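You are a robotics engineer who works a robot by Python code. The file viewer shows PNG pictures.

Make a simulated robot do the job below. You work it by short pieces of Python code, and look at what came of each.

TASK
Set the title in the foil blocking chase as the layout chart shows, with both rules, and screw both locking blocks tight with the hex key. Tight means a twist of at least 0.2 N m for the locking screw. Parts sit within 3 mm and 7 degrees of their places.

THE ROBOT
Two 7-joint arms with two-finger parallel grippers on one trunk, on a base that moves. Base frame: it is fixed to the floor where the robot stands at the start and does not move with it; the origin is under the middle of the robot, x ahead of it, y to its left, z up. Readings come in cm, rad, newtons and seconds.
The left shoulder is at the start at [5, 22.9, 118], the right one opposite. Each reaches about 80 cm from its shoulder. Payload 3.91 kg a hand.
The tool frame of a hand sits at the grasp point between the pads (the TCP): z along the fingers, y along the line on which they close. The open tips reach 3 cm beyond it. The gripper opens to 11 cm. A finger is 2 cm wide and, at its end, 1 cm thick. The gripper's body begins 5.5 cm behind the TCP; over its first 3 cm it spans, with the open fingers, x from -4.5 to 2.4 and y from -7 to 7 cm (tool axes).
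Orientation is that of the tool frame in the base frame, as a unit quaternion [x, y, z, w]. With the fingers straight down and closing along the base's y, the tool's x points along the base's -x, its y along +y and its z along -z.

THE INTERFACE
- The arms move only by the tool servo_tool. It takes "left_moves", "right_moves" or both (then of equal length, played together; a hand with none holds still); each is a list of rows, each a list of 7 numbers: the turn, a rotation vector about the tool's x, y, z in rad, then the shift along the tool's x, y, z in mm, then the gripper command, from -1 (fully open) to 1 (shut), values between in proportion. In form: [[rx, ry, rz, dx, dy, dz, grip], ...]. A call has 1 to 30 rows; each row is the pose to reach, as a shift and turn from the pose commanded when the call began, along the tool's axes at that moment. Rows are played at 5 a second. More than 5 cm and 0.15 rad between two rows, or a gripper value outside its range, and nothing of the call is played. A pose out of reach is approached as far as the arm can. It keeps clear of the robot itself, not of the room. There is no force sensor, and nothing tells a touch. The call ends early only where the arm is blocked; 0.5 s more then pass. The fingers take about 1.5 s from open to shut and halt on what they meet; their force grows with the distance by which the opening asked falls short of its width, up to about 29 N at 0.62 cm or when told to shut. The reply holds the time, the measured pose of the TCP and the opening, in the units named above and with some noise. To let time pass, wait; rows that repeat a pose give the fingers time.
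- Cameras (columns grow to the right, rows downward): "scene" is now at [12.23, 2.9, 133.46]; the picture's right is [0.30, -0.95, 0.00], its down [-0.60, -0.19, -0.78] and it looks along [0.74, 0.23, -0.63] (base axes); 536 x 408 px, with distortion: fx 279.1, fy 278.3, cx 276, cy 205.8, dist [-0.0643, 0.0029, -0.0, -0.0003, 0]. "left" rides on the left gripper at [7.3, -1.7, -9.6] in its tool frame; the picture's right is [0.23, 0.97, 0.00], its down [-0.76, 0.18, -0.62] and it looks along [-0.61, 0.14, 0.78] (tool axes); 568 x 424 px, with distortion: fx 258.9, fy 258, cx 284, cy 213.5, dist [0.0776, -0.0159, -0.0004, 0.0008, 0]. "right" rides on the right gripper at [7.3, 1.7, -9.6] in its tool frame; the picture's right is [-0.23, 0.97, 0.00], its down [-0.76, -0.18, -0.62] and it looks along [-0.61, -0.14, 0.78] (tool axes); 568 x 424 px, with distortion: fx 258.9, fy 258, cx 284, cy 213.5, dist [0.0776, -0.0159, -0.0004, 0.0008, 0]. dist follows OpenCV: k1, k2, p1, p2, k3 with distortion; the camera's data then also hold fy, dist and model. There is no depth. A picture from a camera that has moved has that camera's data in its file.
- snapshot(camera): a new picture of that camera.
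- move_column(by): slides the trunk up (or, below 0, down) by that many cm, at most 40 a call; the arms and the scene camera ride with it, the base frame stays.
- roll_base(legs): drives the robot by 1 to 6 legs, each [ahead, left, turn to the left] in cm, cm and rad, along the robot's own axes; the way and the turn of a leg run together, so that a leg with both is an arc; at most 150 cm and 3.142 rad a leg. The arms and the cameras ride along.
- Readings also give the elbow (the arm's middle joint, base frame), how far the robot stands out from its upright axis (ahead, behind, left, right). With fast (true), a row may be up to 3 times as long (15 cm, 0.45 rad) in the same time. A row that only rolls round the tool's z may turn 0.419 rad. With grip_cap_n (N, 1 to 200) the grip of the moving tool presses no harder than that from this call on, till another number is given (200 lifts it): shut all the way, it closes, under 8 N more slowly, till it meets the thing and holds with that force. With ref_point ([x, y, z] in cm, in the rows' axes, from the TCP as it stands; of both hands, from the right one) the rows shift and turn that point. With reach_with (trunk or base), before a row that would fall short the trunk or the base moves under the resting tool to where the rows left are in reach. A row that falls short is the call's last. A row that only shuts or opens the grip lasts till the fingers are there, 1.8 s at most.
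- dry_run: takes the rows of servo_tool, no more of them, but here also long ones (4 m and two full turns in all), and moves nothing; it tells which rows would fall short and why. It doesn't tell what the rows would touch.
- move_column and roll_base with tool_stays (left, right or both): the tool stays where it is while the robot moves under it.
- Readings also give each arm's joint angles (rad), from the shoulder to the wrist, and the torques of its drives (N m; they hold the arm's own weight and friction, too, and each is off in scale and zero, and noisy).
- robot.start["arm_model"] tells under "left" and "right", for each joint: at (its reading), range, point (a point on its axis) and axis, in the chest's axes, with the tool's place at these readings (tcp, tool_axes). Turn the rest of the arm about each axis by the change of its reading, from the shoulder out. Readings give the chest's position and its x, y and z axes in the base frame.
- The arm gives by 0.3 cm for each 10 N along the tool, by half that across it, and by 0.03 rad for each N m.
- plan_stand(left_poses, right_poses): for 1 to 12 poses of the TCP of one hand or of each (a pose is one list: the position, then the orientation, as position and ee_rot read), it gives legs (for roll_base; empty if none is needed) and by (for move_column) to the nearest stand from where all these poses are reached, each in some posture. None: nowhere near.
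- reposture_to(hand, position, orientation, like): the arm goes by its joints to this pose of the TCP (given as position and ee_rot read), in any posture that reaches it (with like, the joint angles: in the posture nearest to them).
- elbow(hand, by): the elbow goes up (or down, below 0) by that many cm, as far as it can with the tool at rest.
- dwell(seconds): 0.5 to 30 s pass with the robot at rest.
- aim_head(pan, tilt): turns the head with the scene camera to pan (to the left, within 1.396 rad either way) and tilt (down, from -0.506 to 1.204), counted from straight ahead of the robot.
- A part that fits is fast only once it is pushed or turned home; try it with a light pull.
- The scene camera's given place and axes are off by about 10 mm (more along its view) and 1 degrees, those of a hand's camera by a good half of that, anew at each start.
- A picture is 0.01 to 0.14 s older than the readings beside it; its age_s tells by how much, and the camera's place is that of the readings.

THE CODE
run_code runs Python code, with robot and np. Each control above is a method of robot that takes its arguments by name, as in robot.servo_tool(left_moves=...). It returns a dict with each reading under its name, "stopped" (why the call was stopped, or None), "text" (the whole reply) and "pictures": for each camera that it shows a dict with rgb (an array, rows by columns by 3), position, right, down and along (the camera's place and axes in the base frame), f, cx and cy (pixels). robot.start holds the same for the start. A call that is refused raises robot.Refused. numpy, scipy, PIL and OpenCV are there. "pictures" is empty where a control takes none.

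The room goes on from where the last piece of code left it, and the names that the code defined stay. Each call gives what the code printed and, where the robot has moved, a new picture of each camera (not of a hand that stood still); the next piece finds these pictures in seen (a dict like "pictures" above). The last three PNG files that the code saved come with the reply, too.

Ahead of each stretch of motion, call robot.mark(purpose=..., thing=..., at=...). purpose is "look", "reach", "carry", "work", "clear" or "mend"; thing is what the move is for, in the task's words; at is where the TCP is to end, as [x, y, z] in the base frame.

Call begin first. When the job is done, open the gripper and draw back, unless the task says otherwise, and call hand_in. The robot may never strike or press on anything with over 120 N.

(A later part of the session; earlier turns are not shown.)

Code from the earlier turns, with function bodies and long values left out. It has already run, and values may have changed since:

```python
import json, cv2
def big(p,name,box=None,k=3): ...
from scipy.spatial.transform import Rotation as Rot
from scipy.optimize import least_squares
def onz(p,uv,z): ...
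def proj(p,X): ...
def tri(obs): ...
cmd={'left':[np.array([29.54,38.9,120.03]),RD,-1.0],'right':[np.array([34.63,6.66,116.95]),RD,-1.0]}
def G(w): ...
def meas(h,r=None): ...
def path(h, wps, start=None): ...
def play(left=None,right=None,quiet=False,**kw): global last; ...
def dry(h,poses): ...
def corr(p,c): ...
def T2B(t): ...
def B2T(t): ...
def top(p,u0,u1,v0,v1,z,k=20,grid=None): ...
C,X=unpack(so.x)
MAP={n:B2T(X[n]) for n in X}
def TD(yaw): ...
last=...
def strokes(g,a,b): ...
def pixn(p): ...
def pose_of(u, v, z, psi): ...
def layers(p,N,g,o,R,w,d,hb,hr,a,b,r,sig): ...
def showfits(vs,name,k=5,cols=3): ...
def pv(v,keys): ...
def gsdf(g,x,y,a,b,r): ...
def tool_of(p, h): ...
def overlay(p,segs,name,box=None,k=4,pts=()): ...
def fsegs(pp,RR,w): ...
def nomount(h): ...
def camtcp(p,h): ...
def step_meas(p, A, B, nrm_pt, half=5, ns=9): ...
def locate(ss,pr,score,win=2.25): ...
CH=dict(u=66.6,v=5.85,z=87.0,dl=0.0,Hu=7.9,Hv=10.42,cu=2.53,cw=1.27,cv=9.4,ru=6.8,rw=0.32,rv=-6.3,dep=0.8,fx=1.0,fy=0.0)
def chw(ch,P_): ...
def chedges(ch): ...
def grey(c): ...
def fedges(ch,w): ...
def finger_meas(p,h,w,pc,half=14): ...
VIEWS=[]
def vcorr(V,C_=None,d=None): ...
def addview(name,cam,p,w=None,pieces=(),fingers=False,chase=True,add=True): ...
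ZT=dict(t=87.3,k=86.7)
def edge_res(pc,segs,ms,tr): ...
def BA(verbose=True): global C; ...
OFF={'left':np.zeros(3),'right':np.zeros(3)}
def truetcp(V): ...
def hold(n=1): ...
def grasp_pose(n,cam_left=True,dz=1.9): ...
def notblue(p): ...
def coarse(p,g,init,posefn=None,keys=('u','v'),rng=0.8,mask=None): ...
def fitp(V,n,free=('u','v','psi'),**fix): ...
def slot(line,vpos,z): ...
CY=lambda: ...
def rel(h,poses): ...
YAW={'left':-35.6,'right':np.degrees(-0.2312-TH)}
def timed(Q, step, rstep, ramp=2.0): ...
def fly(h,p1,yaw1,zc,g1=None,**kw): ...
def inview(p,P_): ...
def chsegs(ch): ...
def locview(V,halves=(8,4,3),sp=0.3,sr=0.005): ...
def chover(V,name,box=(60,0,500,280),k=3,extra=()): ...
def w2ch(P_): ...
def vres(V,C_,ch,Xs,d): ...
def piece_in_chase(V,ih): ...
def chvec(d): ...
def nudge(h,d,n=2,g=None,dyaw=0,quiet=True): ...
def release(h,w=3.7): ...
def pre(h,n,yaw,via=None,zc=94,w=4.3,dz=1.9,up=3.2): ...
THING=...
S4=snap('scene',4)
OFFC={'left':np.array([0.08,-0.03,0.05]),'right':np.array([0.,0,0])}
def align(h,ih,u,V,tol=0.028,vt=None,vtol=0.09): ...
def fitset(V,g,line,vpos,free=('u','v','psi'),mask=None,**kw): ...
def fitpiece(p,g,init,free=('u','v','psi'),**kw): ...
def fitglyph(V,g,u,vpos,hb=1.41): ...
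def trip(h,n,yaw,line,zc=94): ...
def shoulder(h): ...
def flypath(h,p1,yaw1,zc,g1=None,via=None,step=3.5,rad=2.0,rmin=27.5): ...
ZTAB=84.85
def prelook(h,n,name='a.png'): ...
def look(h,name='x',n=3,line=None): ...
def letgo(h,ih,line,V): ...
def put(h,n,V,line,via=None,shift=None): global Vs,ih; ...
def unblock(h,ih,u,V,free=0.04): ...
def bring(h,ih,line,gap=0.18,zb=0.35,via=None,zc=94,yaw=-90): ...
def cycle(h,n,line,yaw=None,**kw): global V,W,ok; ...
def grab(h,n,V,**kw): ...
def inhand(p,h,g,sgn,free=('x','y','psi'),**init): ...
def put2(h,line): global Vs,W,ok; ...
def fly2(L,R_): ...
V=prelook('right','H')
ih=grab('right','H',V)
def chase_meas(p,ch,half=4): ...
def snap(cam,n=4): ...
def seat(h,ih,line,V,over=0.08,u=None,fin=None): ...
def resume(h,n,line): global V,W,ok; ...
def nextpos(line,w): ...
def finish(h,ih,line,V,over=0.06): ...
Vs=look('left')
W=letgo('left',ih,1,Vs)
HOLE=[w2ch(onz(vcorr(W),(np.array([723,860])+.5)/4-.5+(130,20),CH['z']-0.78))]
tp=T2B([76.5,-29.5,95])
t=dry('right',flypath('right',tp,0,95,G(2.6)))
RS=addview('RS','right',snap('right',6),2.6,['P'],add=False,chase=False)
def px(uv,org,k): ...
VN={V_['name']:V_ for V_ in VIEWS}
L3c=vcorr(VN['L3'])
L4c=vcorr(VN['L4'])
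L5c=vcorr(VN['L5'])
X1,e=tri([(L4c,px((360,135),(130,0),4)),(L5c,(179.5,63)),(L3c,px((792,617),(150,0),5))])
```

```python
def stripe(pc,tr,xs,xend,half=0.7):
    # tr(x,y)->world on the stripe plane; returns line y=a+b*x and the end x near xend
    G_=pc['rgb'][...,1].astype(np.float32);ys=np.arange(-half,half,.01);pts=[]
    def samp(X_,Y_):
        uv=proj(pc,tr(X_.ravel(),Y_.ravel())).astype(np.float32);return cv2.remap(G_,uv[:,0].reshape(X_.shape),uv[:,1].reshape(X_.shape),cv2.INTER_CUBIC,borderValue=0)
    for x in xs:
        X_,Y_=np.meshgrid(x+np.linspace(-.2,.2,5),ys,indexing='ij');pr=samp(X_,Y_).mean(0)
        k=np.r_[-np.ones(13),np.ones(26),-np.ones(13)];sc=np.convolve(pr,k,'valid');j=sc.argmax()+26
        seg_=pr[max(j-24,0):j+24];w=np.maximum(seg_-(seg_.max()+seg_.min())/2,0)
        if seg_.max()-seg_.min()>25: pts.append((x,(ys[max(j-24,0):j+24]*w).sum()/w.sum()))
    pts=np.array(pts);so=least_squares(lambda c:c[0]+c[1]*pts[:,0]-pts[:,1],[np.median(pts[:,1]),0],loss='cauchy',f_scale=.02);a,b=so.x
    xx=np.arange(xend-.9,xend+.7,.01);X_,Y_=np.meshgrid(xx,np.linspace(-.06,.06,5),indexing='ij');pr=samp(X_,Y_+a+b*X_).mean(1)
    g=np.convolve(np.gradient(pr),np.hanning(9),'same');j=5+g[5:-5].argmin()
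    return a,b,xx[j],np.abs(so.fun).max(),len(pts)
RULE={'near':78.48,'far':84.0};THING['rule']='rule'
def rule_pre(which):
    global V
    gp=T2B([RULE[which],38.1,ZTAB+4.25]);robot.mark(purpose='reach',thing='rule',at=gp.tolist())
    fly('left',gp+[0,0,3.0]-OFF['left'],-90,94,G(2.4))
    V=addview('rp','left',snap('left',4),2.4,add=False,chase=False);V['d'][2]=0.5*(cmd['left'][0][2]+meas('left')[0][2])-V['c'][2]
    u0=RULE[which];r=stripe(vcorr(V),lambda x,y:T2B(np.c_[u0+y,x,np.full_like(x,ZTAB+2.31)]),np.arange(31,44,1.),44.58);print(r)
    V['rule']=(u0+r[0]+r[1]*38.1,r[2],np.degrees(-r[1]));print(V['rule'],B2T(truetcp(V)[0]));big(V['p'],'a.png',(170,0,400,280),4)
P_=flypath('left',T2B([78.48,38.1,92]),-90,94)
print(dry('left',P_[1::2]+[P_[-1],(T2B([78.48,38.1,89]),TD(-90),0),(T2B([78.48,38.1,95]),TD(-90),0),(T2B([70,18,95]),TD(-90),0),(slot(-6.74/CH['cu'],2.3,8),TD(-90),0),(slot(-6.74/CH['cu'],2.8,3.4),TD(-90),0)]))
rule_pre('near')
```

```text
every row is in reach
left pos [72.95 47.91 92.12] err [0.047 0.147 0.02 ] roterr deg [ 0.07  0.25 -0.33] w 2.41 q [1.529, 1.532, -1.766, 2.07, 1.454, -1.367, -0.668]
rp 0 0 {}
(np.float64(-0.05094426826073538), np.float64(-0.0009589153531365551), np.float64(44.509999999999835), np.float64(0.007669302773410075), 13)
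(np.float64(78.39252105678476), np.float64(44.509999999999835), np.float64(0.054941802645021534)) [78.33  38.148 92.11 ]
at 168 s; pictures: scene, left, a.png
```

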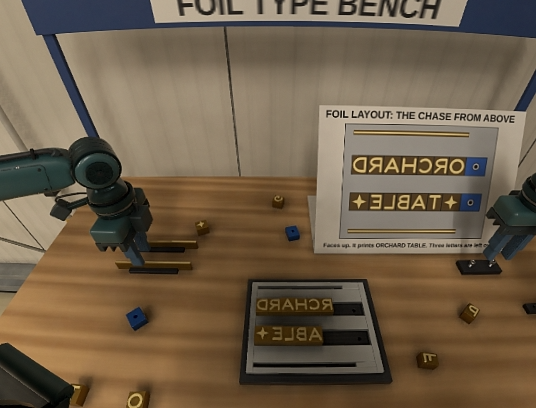

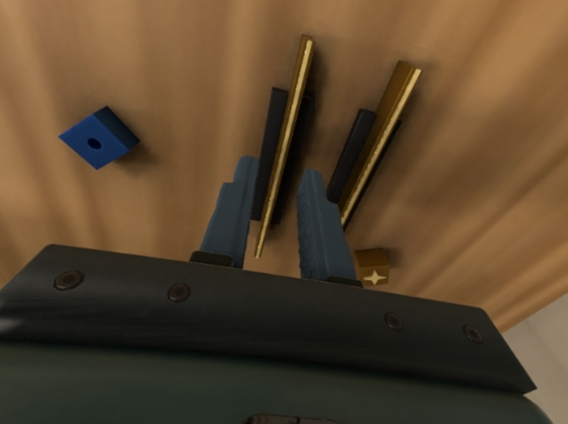

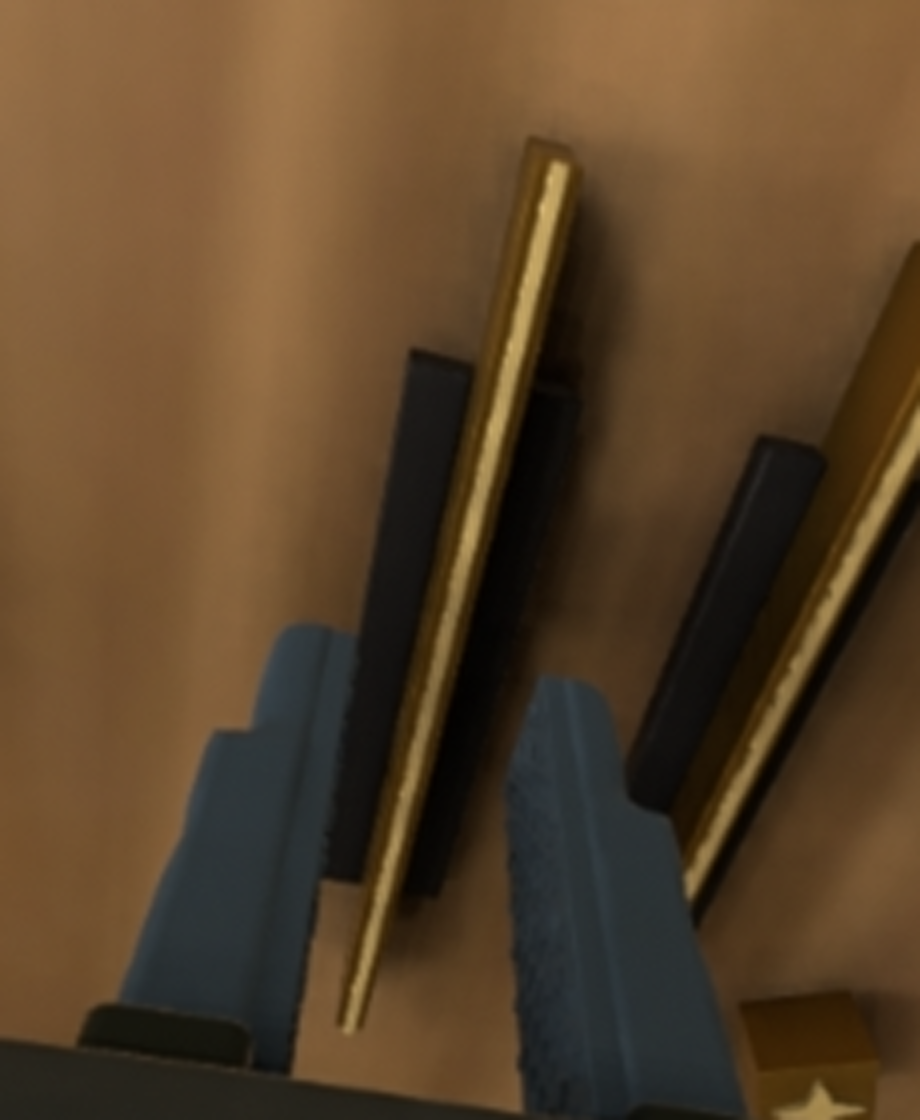

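```python
RL=15.55
def rule_inhand(p,z,x0):
    pc=corr(p,C['left']);pp,RR=camtcp(p,'left')
    r=stripe(pc,lambda x,y:pp+RR.apply(np.c_[x,y,np.full_like(x,z-2.31)]),np.arange(-4,6.1,1.),x0,half=0.55)
    return dict(x=r[2],y=r[0]+r[1]*r[2],z=z,y0=r[0],sl=r[1],name='rule',q=r[3:])
def rule_grab():
    global ih
    u,ve,ya=V['rule'];h='left';p=cmd[h][0];d=T2B([u,ve-6.3,0])-truetcp(V)[0];d[2]=ZTAB+4.22-p[2];YAW[h]=-90+ya
    play(left=path(h,[(p+d*[1,1,.35],TD(YAW[h]),G(2.0),dict(n=2,ease=False)),(p+d,None,None,dict(n=2)),(None,None,1.0,dict(n=1))]))
    ih=rule_inhand(snap(h,4),0.5*(cmd[h][0][2]+meas(h)[0][2])-ZTAB,6.3);print(ih)
def chrot(ax,deg): return Rot.from_rotvec(chvec(ax)*np.radians(deg))
def rule_ends(V,ih):
    pp,RR=truetcp(V);return [w2ch(pp+RR.apply([x,ih['y0']+ih['sl']*x,ih['z']])) for x in(ih['x'],ih['x']-RL)]
def rule_bring(sg,tilt=2.5):
    global Vs,ih
    h='left';R0=TD(-90+CY());R1=chrot([1,0,0],-tilt)*R0;off=R1.apply([ih['x'],0,ih['z']])
    robot.mark(purpose='carry',thing='rule',at=(chw(CH,[sg*CH['ru'],9.33,-0.78])-R0.apply([ih['x'],0,ih['z']])).tolist())
    P_=flypath(h,chw(CH,[sg*CH['ru'],8.9,0.35])-off-chvec(OFFC[h]),-90+CY(),95);n=len(P_)
    P_=[(p,chrot([1,0,0],-tilt*np.clip((i-2)/(n-6),0,1))*R,g) for i,(p,R,g) in enumerate(P_)];play(left=P_);YAW[h]=-90+CY()
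    Vs=look(h);ih=rule_inhand(Vs['p'],ih['z'],ih['x']);print(ih);print(rule_ends(Vs,ih));chover(Vs,'c.png',(130,0,470,290),3)
rule_grab();assert 0.5<last['left_gripper_width']<0.7
rule_bring(-1)
```

```text
left pos [72.87 47.91 89.07] err [-0.087  0.078  0.   ] roterr deg [0.16 0.01 0.19] w 0.54 q [1.464, 1.51, -1.801, 2.042, 1.405, -1.276, -0.649]
{'x': np.float64(6.269999999999981), 'y': np.float64(-0.002388265511424823), 'z': np.float64(4.219999999999999), 'y0': np.float64(-0.017515885645303802), 'sl': np.float64(0.002412698585945618), 'name': 'rule', 'q': (np.float64(0.36951239338861697), 11)}
left pos [58.17 16.12 91.65] err [-0.02   0.014 -0.248] roterr deg [-0.16 -0.26 -0.06] w 0.54 q [1.489, 0.494, -1.78, 2.327, 1.318, -1.405, 0.648]
 look n=24 out=0 rms=0.09 sd [0.013 0.016 0.032] tcp [-6.753  2.803  4.648] true-cmd [ 0.054  0.033 -0.252] read-cmd [-0.018  0.017 -0.248] lm [('H', np.float64(0.0)), ('C', np.float64(0.01)), ('R', np.float64(-0.0)), ('L', np.float64(0.04)), ('B', np.float64(0.01)), ('A', np.float64(0.01))]
{'x': np.float64(6.269999999999961), 'y': np.float64(-0.008621918740245283), 'z': np.float64(4.219999999999999), 'y0': np.float64(-0.02154210048975268), 'sl': np.float64(0.002060635047768338), 'name': 'rule', 'q': (np.float64(0.3578341099218846), 9)}
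[array([-6.739,  8.859,  0.127]), array([-6.81 , -6.672,  0.885])]
at 174 s; pictures: scene, left, c.png
```

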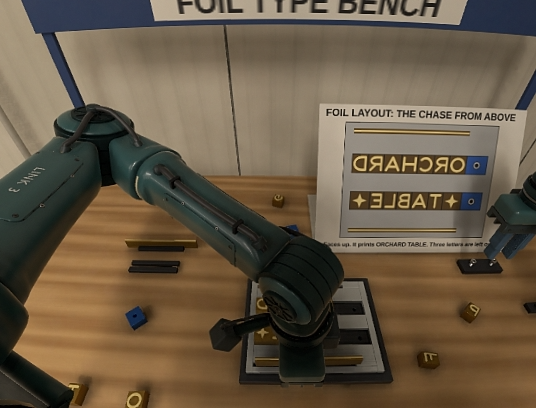

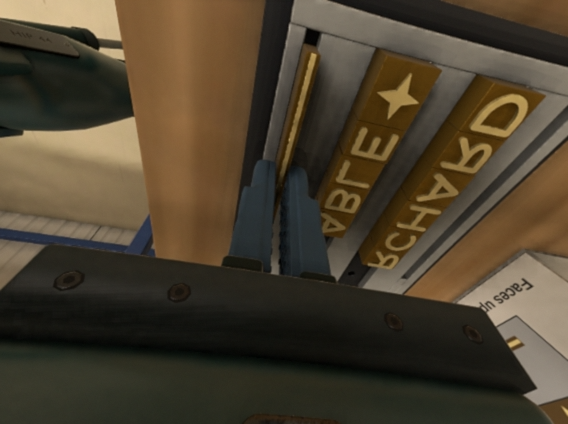

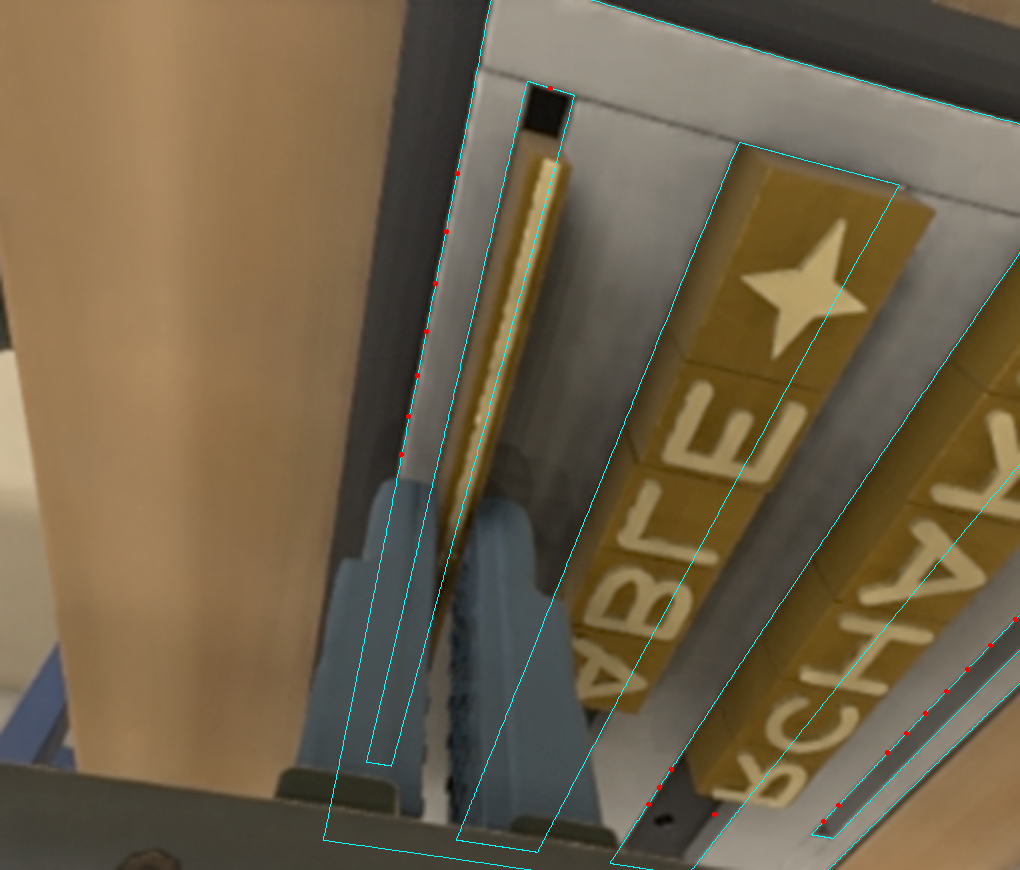

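```python
def rule_state():
    global Vs,ih
    Vs=look('left');i2=rule_inhand(Vs['p'],ih['z'],ih['x']);E=rule_ends(Vs,ih);print('ends',E[0],E[1],'in hand x %.3f y %.3f'%(i2['x'],i2['y']),last['left_joint torques']);return E
nudge('left',[0,0.0,-0.3],2);E=rule_state()
```

```text
look n=23 out=0 rms=0.09 sd [0.013 0.016 0.032] tcp [-6.642  2.806  4.566] true-cmd [ 0.165  0.036 -0.033] read-cmd [ 0.025 -0.039  0.042] lm [('H', np.float64(0.0)), ('C', np.float64(0.02)), ('L', np.float64(0.02)), ('B', np.float64(-0.0)), ('A', np.float64(0.01))]
ends [-6.636  8.869  0.053] [-6.699 -6.664  0.792] in hand x 6.270 y -0.014 [9.74, -0.57, 8.07, 1.17, 0.04, -0.07, 0.01]
at 174 s; pictures: scene
```

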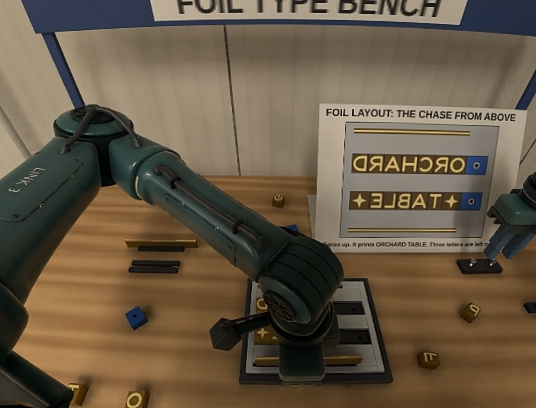

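```python
nudge('left',[-0.17,0.0,-0.12],2);E=rule_state()
```

```text
look n=18 out=0 rms=0.08 sd [0.014 0.016 0.033] tcp [-6.744  2.815  4.408] true-cmd [ 0.233  0.045 -0.072] read-cmd [ 0.172  0.014 -0.048] lm [('H', np.float64(0.0)), ('C', np.float64(0.01)), ('R', np.float64(-0.0)), ('L', np.float64(0.03)), ('B', np.float64(0.01)), ('A', np.float64(0.01))]
ends [-6.7    8.873 -0.11 ] [-6.82  -6.658  0.641] in hand x 6.270 y -0.008 [9.04, -1.18, 7.61, 2.43, 0.36, 0.26, 0.08]
at 175 s; pictures: scene
```

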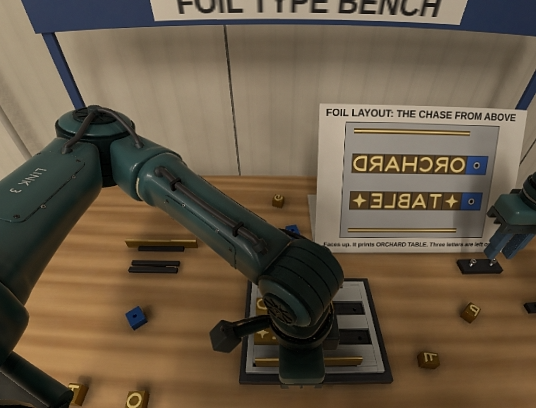

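```python
def about(h,pt_tool,d,Rr,n=3):
    p,R,g=cmd[h];P_=p+R.apply(pt_tool);R2=Rr*R;return play(**{h:path(h,[(P_+chvec(d)-R2.apply(pt_tool),R2,None,dict(n=n))])},quiet=True)
def rule_slide(E):
    yaw=np.degrees((E[0][0]-E[1][0])/RL)
    about('left',[ih['x'],0,ih['z']],[0.0,9.37-E[0][1],-0.3-E[0][2]],chrot([0,0,1],yaw*.8));return rule_state()
E=rule_slide(E)
```

```text
look n=18 out=0 rms=0.06 sd [0.013 0.04  0.044] tcp [-6.725  3.277  4.155] true-cmd [ 0.215  0.01  -0.134] read-cmd [ 0.198  0.155 -0.068] lm [('H', np.float64(-0.01)), ('C', np.float64(0.01)), ('L', np.float64(0.01)), ('B', np.float64(-0.01)), ('A', np.float64(-0.0))]
ends [-6.733  9.323 -0.379] [-6.731 -6.207  0.414] in hand x 6.260 y 0.007 [8.49, -0.45, 7.68, 2.44, 0.8, 0.32, 0.09]
at 176 s; pictures: scene, left
```

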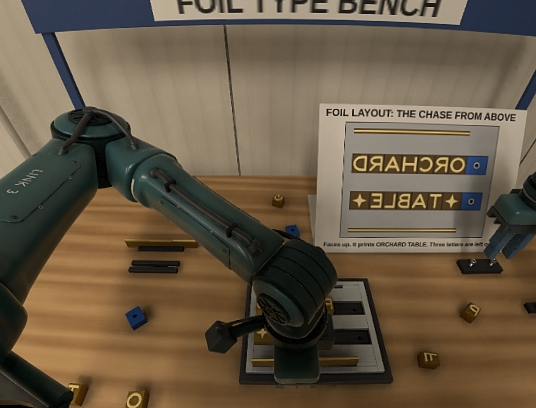

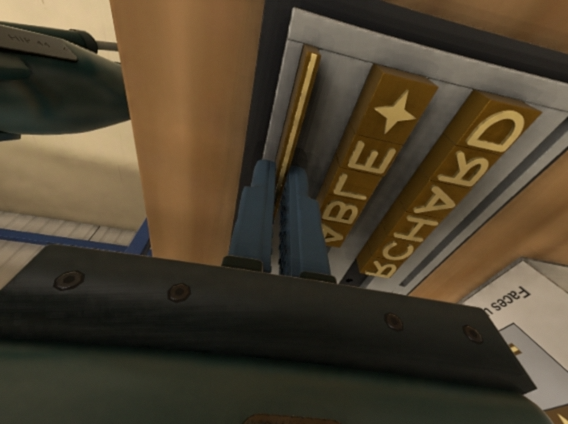

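```python
def rule_down(E):
    tl=np.degrees((E[1][2]-E[0][2])/RL)
    about('left',[ih['x'],0,ih['z']],[0.03,0.0,-0.74-E[0][2]],chrot([1,0,0],tl),n=4);return rule_state()
E=rule_down(E)
```

```text
look n=25 out=0 rms=0.07 sd [0.024 0.011 0.03 ] tcp [-6.733  3.087  3.537] true-cmd [ 0.176  0.041 -0.076] read-cmd [ 0.183  0.03  -0.141] lm [('H', np.float64(0.01)), ('C', np.float64(0.02)), ('L', np.float64(0.04)), ('B', np.float64(0.01)), ('A', np.float64(-0.0))]
ends [-6.756  9.365 -0.671] [-6.748 -6.185 -0.7  ] in hand x 6.260 y 0.028 [8.54, -1.5, 6.88, 3.34, 0.88, 0.6, 0.11]
at 177 s; pictures: scene, left
```

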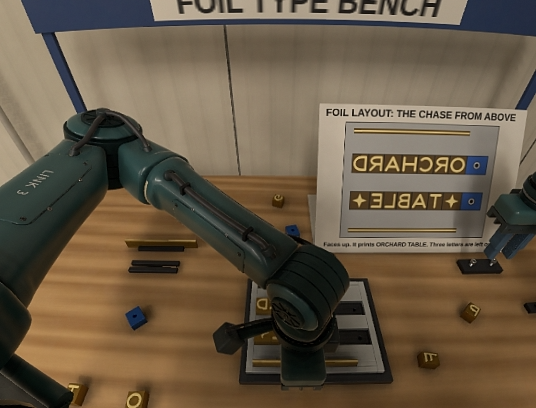

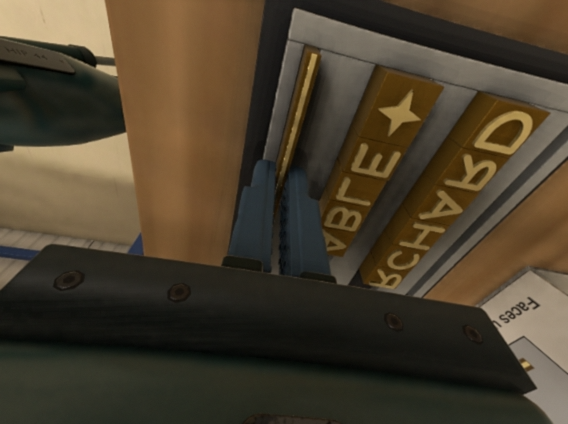

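```python
def rule_letgo():
    h='left';play(left=path(h,[(cmd[h][0]+chvec([0.03,0,-0.07]),None,None,dict(n=1))]),quiet=True)
    robot.mark(purpose='clear',thing='rule',at=(cmd[h][0]+[0,0,4]).tolist());release(h,1.9);return look(h)
W=rule_letgo();print(stripe(vcorr(W),lambda x,y:chw(CH,np.c_[-CH['ru']+y,x,np.full_like(x,1.53)]),np.arange(2,9.1,1.),9.35));big(W['p'],'b.png',(200,0,420,280),4)
rule_pre('far');assert abs(V['rule'][0]-84)<.3 and abs(V['rule'][1]-44.55)<.3
rule_grab();assert 0.5<last['left_gripper_width']<0.7
rule_bring(1)
```

```text
look n=21 out=0 rms=0.04 sd [0.031 0.013 0.035] tcp [-6.89   3.086  3.535] true-cmd [-0.01   0.039 -0.008] read-cmd [-0.039  0.025 -0.111] lm [('H', np.float64(-0.01)), ('C', np.float64(-0.01)), ('L', np.float64(0.02)), ('B', np.float64(-0.0)), ('A', np.float64(0.09))]
(np.float64(-0.018225396886436766), np.float64(0.0016917064115332908), np.float64(9.35999999999998), np.float64(0.006955669050006221), 8)
left pos [78.4  48.25 92.06] err [ 0.022 -0.215 -0.04 ] roterr deg [-0.09  0.08 -0.17] w 2.39 q [1.492, 1.396, -1.717, 1.84, 1.501, -1.361, -0.763]
rp 0 0 {}
(np.float64(0.09968769019879775), np.float64(-0.004392968220416958), np.float64(44.459999999999845), np.float64(0.012919260751660194), 13)
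(np.float64(83.93231560100091), np.float64(44.459999999999845), np.float64(0.25169853856498764)) [84.036 37.902 92.08 ]
left pos [78.33 48.72 88.94] err [ 0.088  0.013 -0.13 ] roterr deg [-0.25  0.06  0.15] w 0.54 q [1.429, 1.386, -1.744, 1.815, 1.47, -1.274, -0.761]
{'x': np.float64(6.129999999999984), 'y': np.float64(0.002797500912784007), 'z': np.float64(4.155000000000001), 'y0': np.float64(-0.007553585439513317), 'sl': np.float64(0.0016885948372426349), 'name': 'rule', 'q': (np.float64(0.3755680695252035), 11)}
left pos [71.59 17.97 91.93] err [ 0.058 -0.018  0.103] roterr deg [ 0.07 -0.16 -0.23] w 0.02 q [1.539, 0.642, -1.772, 1.979, 1.45, -1.337, 0.14]
 look n=26 out=0 rms=0.11 sd [0.02  0.017 0.029] tcp [6.846 2.847 4.851] true-cmd [ 0.179 -0.06   0.022] read-cmd [ 0.055 -0.026  0.103] lm [('H', np.float64(-0.0)), ('C', np.float64(0.01)), ('R', np.float64(-0.0)), ('L', np.float64(0.03)), ('B', np.float64(0.0)), ('A', np.float64(0.0))]
{'x': np.float64(5.8899999999999695), 'y': np.float64(0.038215446877157916), 'z': np.float64(4.155000000000001), 'y0': np.float64(0.012462414173592926), 'sl': np.float64(0.004372331528618866), 'name': 'rule', 'q': (np.float64(0.008723819235288588), 5)}
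[array([6.923, 8.531, 0.419]), array([ 6.784, -7.   ,  1.162])]
at 187 s; pictures: scene, left, b.png, a.png, c.png
```

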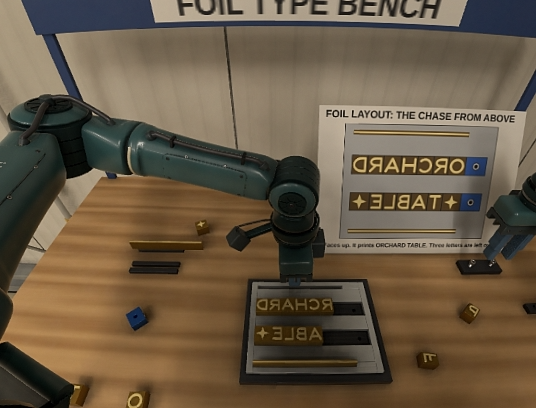

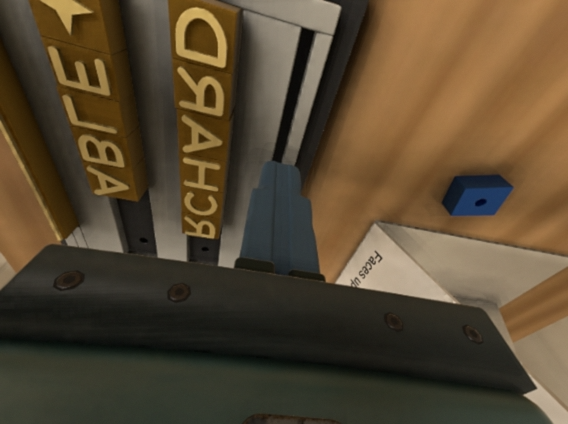

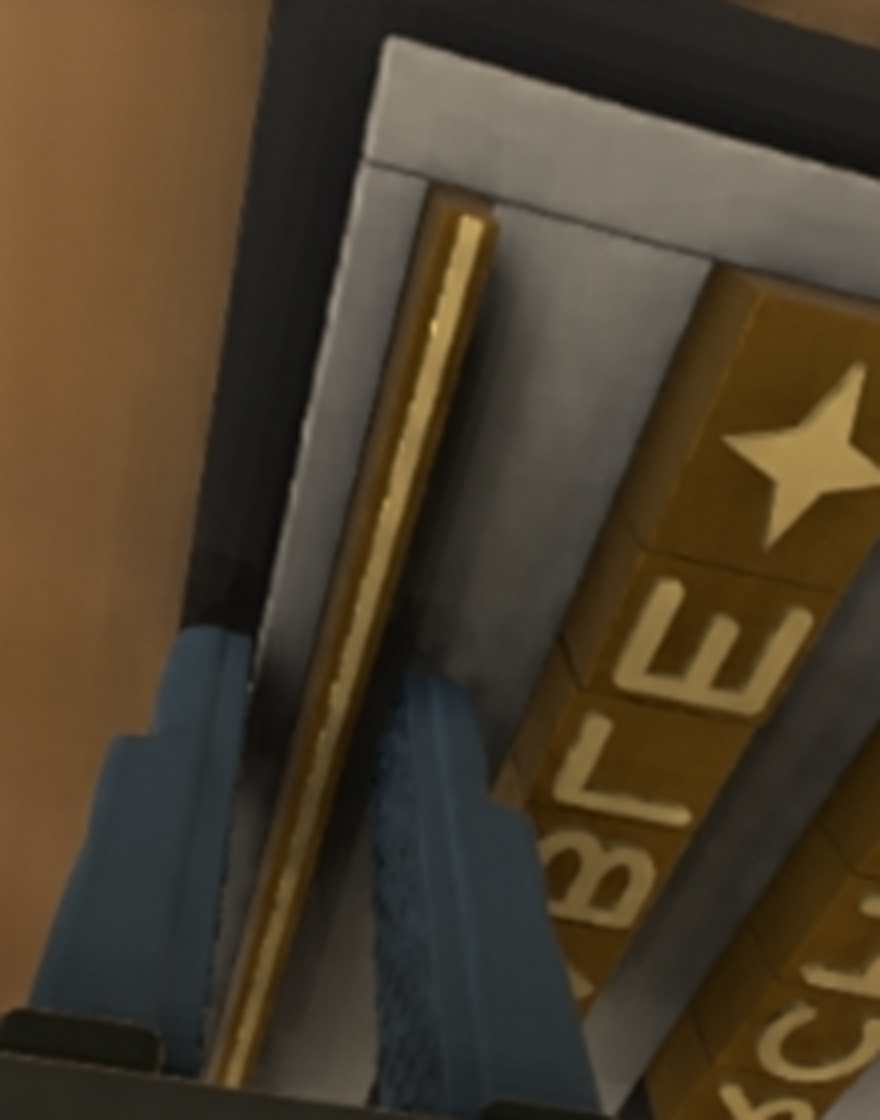

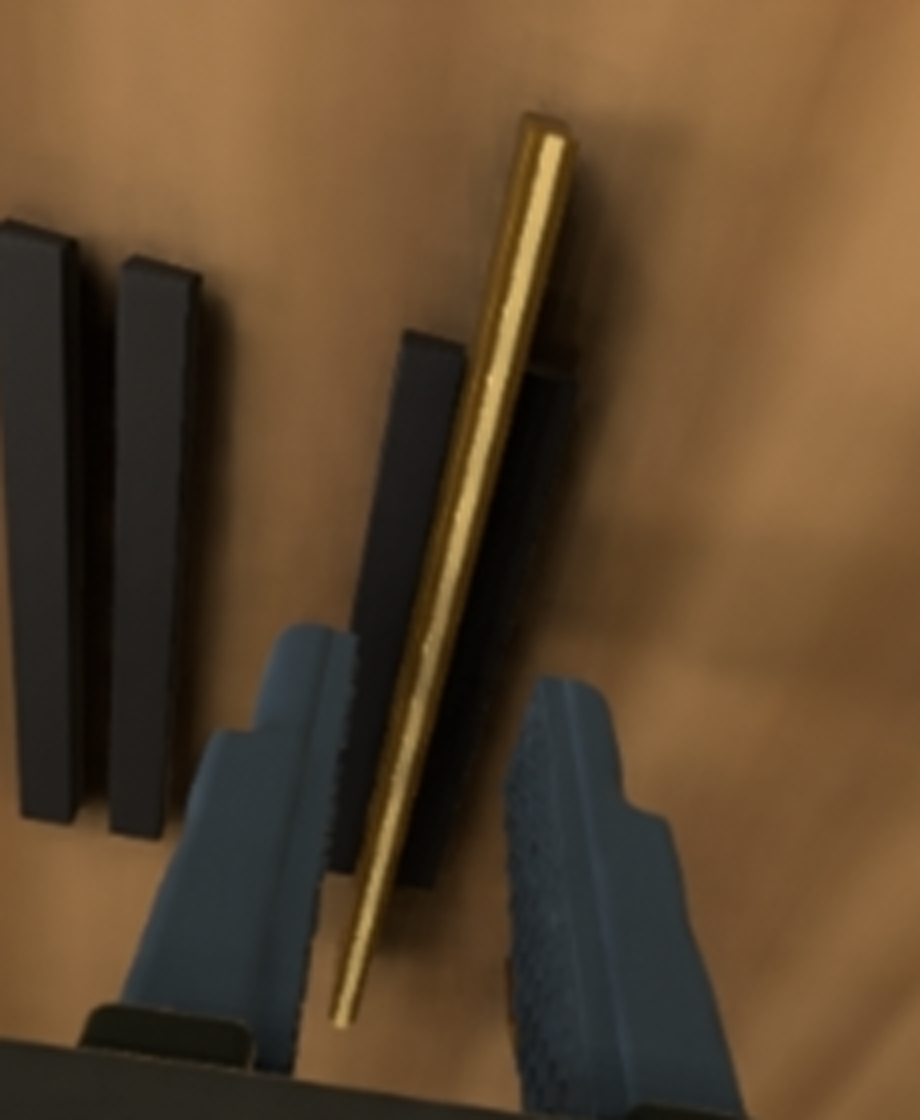

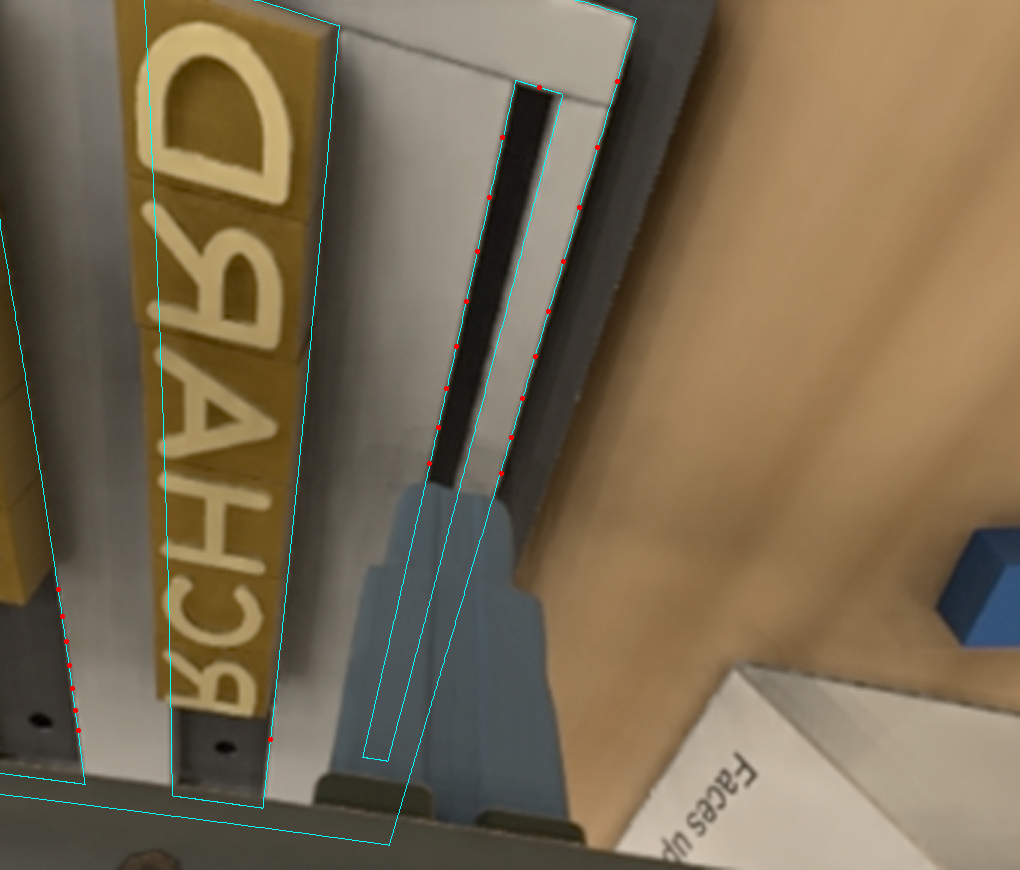

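```python
S5=snap('scene',6);big(S5,'a.png',(110,215,225,285),12);big(S4,'b.png',(110,215,225,285),12)
```

```text
at 187 s; pictures: a.png, b.png
```

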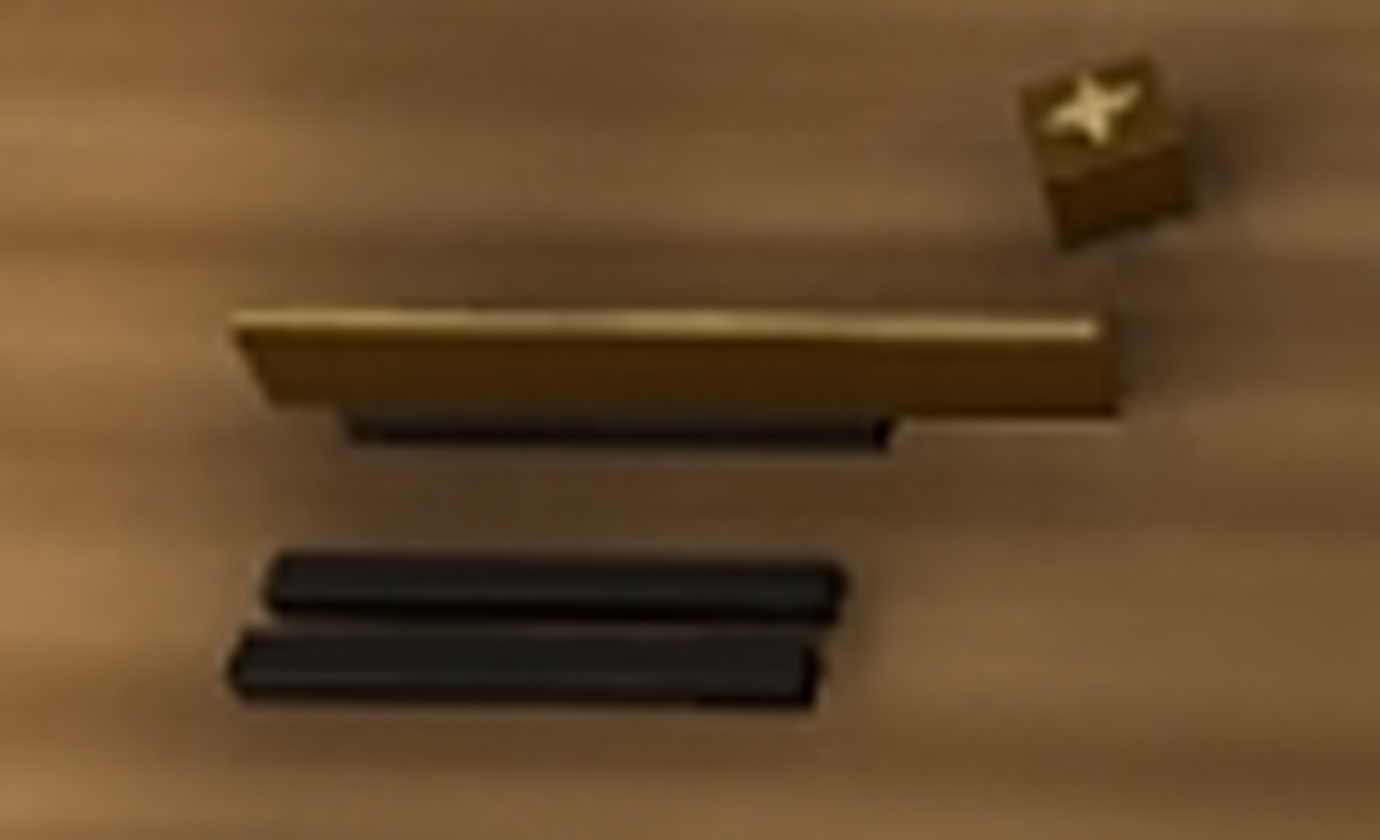

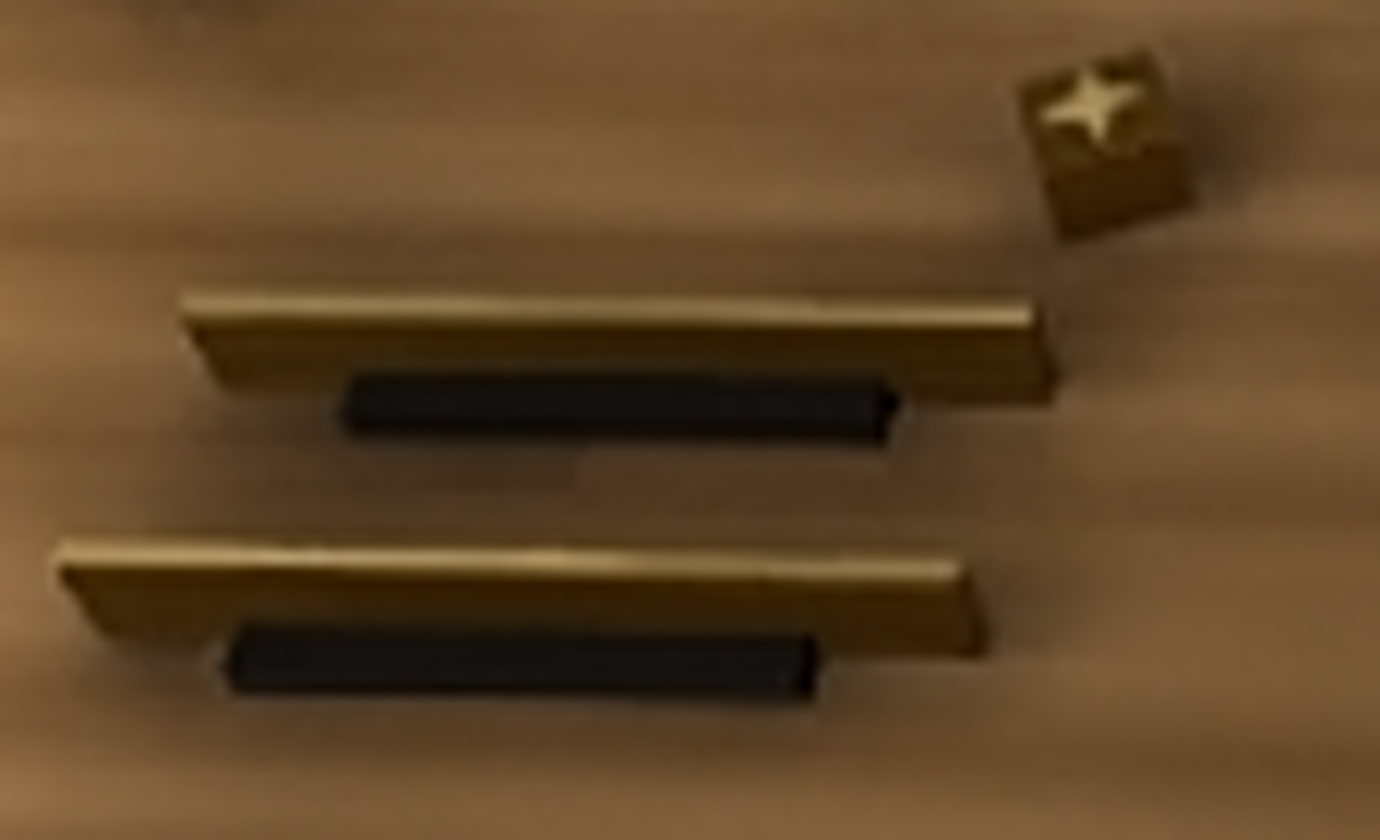

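```python
V5=addview('S5','scene',S5,None,['st2','b1','b2'],add=False,chase=False)
dd=np.mean([B2T(onz(vcorr(V5),V5['pts'][n],MAP[n][2]))-MAP[n] for n in('st2','b1')],0)
A_,B_=[B2T(onz(vcorr(V5),px(x,(110,215),12),ZTAB+.8+2.31))-dd for x in((232,318),(1098,328))];print(A_,B_,dd)
RULE['far']=(A_[0]+B_[0])/2;vend=A_[1];ZR=ZTAB+0.8
gp=T2B([RULE['far'],vend-7.15,ZR+4.0]);robot.mark(purpose='mend',thing='rule',at=gp.tolist())
cmd['left'][1]=cmd['left'][1]
P_=flypath('left',gp+[0,0,3.0]-OFF['left'],-90,94.5,G(2.8));n=len(P_)
P_=[(p,chrot([1,0,0],-2.5*(1-np.clip((i+1)/(n-4),0,1)))*R,g) for i,(p,R,g) in enumerate(P_)];play(left=P_);YAW['left']=-90
V=addview('rp','left',snap('left',4),2.4,add=False,chase=False);V['d'][2]=0.5*(cmd['left'][0][2]+meas('left')[0][2])-V['c'][2]
big(V['p'],'a.png',(170,0,400,280),4);top(vcorr(V),80,87,26,46,ZR+2.31,60,1).save('b.png')
```

```text
S5 0 0 {'st2': (np.float64(25.0), 5.9), 'b1': (np.float64(-49.0), 5.1), 'b2': (np.float64(19.5), 5.7)}
[83.057 42.979 87.96 ] [83.085 27.446 87.96 ] [-0.011  0.033  0.   ]
left pos [77.87 46.28 92.69] err [0.125 0.186 0.04 ] roterr deg [-0.17  0.15 -0.24] w 2.74 q [1.532, 1.377, -1.747, 1.897, 1.497, -1.37, -0.688]
rp 0 0 {}
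at 190 s; pictures: scene, left, a.png, b.png
```

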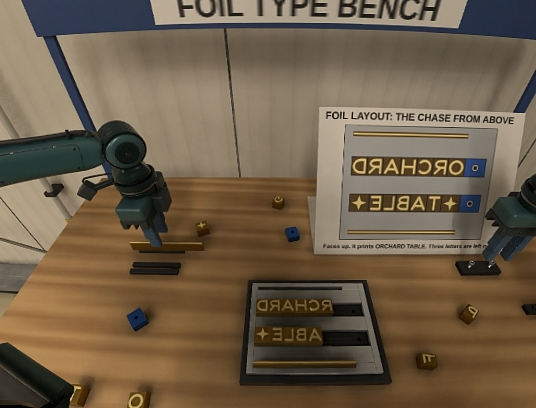

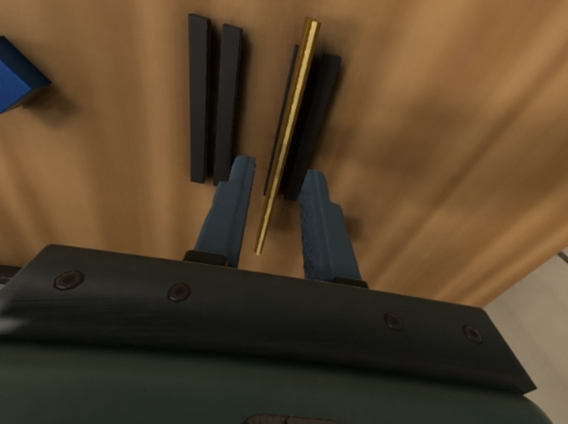

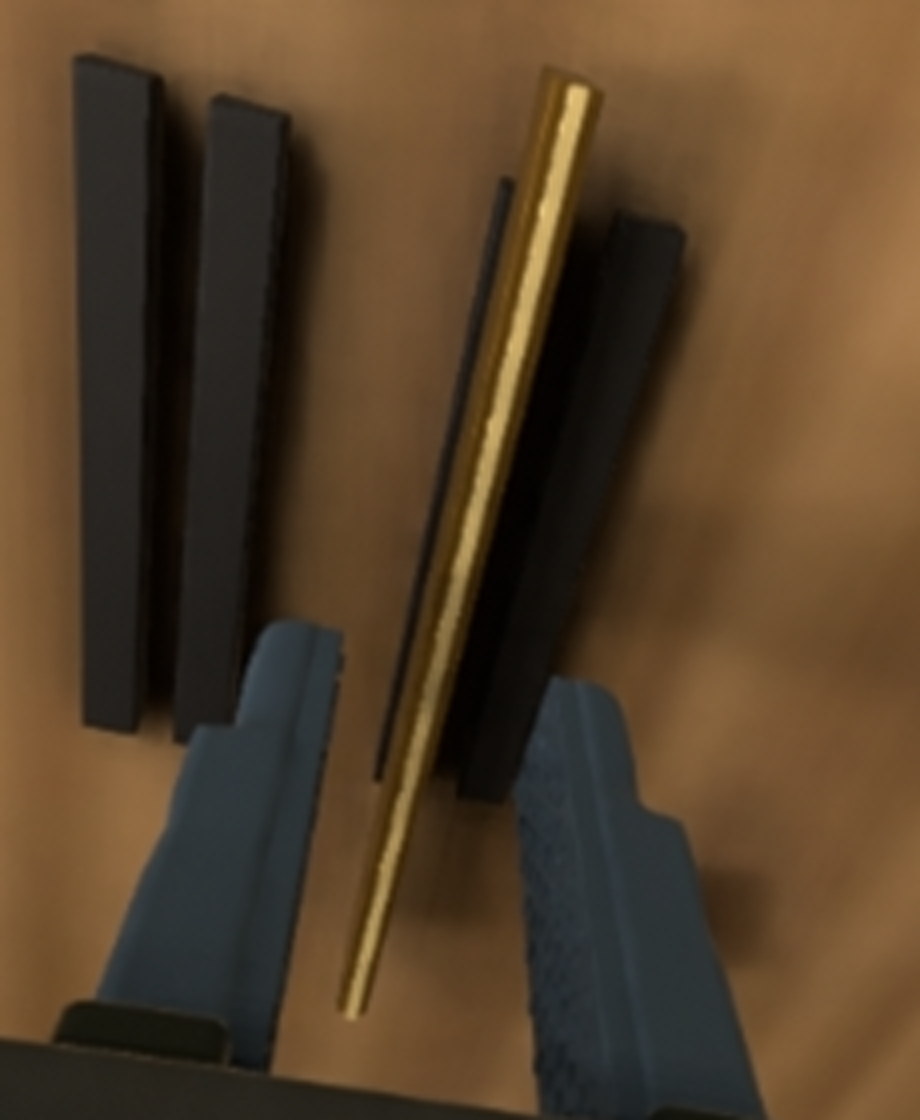

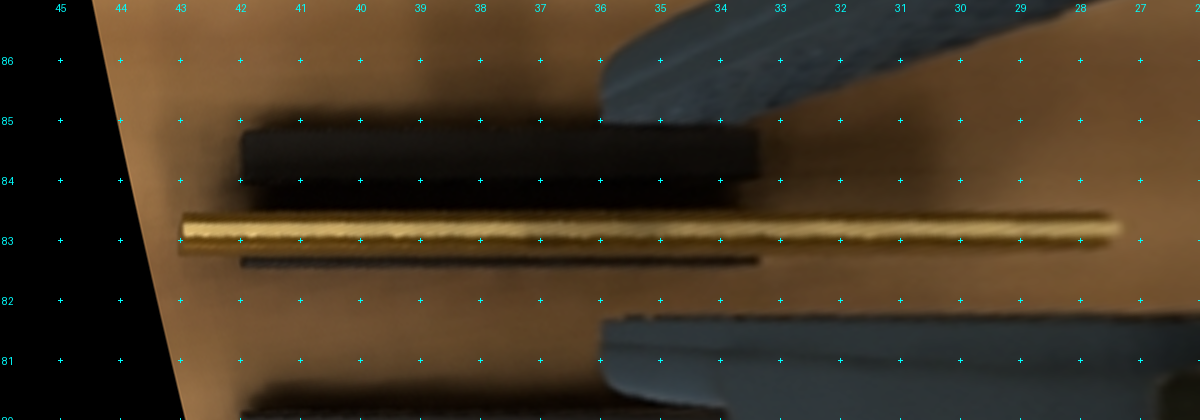

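```python
def stripe(pc,tr,xs,xend,half=0.7,fwd=0.7):
    G_=pc['rgb'][...,1].astype(np.float32);ys=np.arange(-half,half,.01);pts=[]
    def samp(X_,Y_):
        uv=proj(pc,tr(X_.ravel(),Y_.ravel())).astype(np.float32);return cv2.remap(G_,uv[:,0].reshape(X_.shape),uv[:,1].reshape(X_.shape),cv2.INTER_CUBIC,borderMode=cv2.BORDER_REPLICATE)
    for x in xs:
        X_,Y_=np.meshgrid(x+np.linspace(-.2,.2,5),ys,indexing='ij');pr=samp(X_,Y_).mean(0)
        k=np.r_[-np.ones(13),np.ones(26),-np.ones(13)];sc=np.convolve(pr,k,'valid');j=sc.argmax()+26
        seg_=pr[max(j-24,0):j+24];w=np.maximum(seg_-(seg_.max()+seg_.min())/2,0)
        if seg_.max()-seg_.min()>25: pts.append((x,(ys[max(j-24,0):j+24]*w).sum()/w.sum()))
    pts=np.array(pts);so=least_squares(lambda c:c[0]+c[1]*pts[:,0]-pts[:,1],[np.median(pts[:,1]),0],loss='cauchy',f_scale=.02);a,b=so.x
    xx=np.arange(xend-.9,xend+fwd,.01);X_,Y_=np.meshgrid(xx,np.linspace(-.06,.06,5),indexing='ij');pr=samp(X_,Y_+a+b*X_).mean(1)
    g=np.convolve(np.gradient(pr),np.hanning(9),'same');j=5+g[5:-5].argmin()
    return a,b,xx[j],np.abs(so.fun).max(),len(pts)
def rule_inhand(p,z,x0):
    pc=corr(p,C['left']);pp,RR=camtcp(p,'left')
    r=stripe(pc,lambda x,y:pp+RR.apply(np.c_[x,y,np.full_like(x,z-2.31)]),np.arange(1,6.6,.5),x0,half=0.55,fwd=.4)
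    return dict(x=r[2],y=r[0]+r[1]*r[2],z=z,y0=r[0],sl=r[1],name='rule',q=r[3:])
ZR=ZTAB+0.86
r=stripe(vcorr(V),lambda x,y:T2B(np.c_[83.15+y,x,np.full_like(x,ZR+2.31)]),np.arange(29,42.1,1.),42.95,fwd=.4);print(r)
h='left';p=cmd[h][0];d=T2B([83.15+r[0]+r[1]*35.8,r[2]-7.2,0])-truetcp(V)[0];d[2]=ZR+4.0-p[2];YAW[h]=-90+np.degrees(-r[1])+0.2;print(d)
play(left=path(h,[(p+d*[1,1,.35],TD(YAW[h]),G(2.0),dict(n=2,ease=False)),(p+d,None,G(1.7),dict(n=2)),(None,None,1.0,dict(n=1))]))
zin=0.5*(cmd[h][0][2]+meas(h)[0][2])-ZR;Pg=snap(h,4);ih=rule_inhand(Pg,zin,7.1);print(ih);big(Pg,'a.png',(200,0,400,280),4)
assert 0.5<last['left_gripper_width']<0.7
robot.mark(purpose='carry',thing='rule',at=chw(CH,[CH['ru'],2.2,3.2]).tolist())
play(left=path(h,[(cmd[h][0]+[0,0,2.5],None,None,dict(n=5))]))
Pg=snap(h,4);print(rule_inhand(Pg,zin,7.1));big(Pg,'b.png',(200,0,400,280),4)
```

```text
(np.float64(0.04659635451113356), np.float64(-0.0008215602299813473), np.float64(42.949999999999825), np.float64(0.010695545181709558), 14)
[ 0.053 -0.149 -2.94 ]
left pos [77.85 45.89 89.57] err [ 0.052 -0.055 -0.14 ] roterr deg [-0.01  0.16 -0.01] w 0.55 q [1.47, 1.347, -1.77, 1.869, 1.463, -1.295, -0.668]
{'x': np.float64(7.319999999999975), 'y': np.float64(-0.008882836782156582), 'z': np.float64(3.9299999999999926), 'y0': np.float64(-0.020367879759507643), 'sl': np.float64(0.001568994942261079), 'name': 'rule', 'q': (np.float64(0.0021212446533227756), 12)}
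left pos [77.81 46.06 92.11] err [ 0.012  0.115 -0.1  ] roterr deg [-0.01  0.16 -0.01] w 0.55 q [1.506, 1.368, -1.731, 1.894, 1.489, -1.363, -0.672]
{'x': np.float64(7.329999999999975), 'y': np.float64(-0.012934022298416895), 'z': np.float64(3.9299999999999926), 'y0': np.float64(-0.024258748436267966), 'sl': np.float64(0.0015449831020260723), 'name': 'rule', 'q': (np.float64(0.006882639136146281), 12)}
at 193 s; pictures: scene, left, a.png, b.png
```

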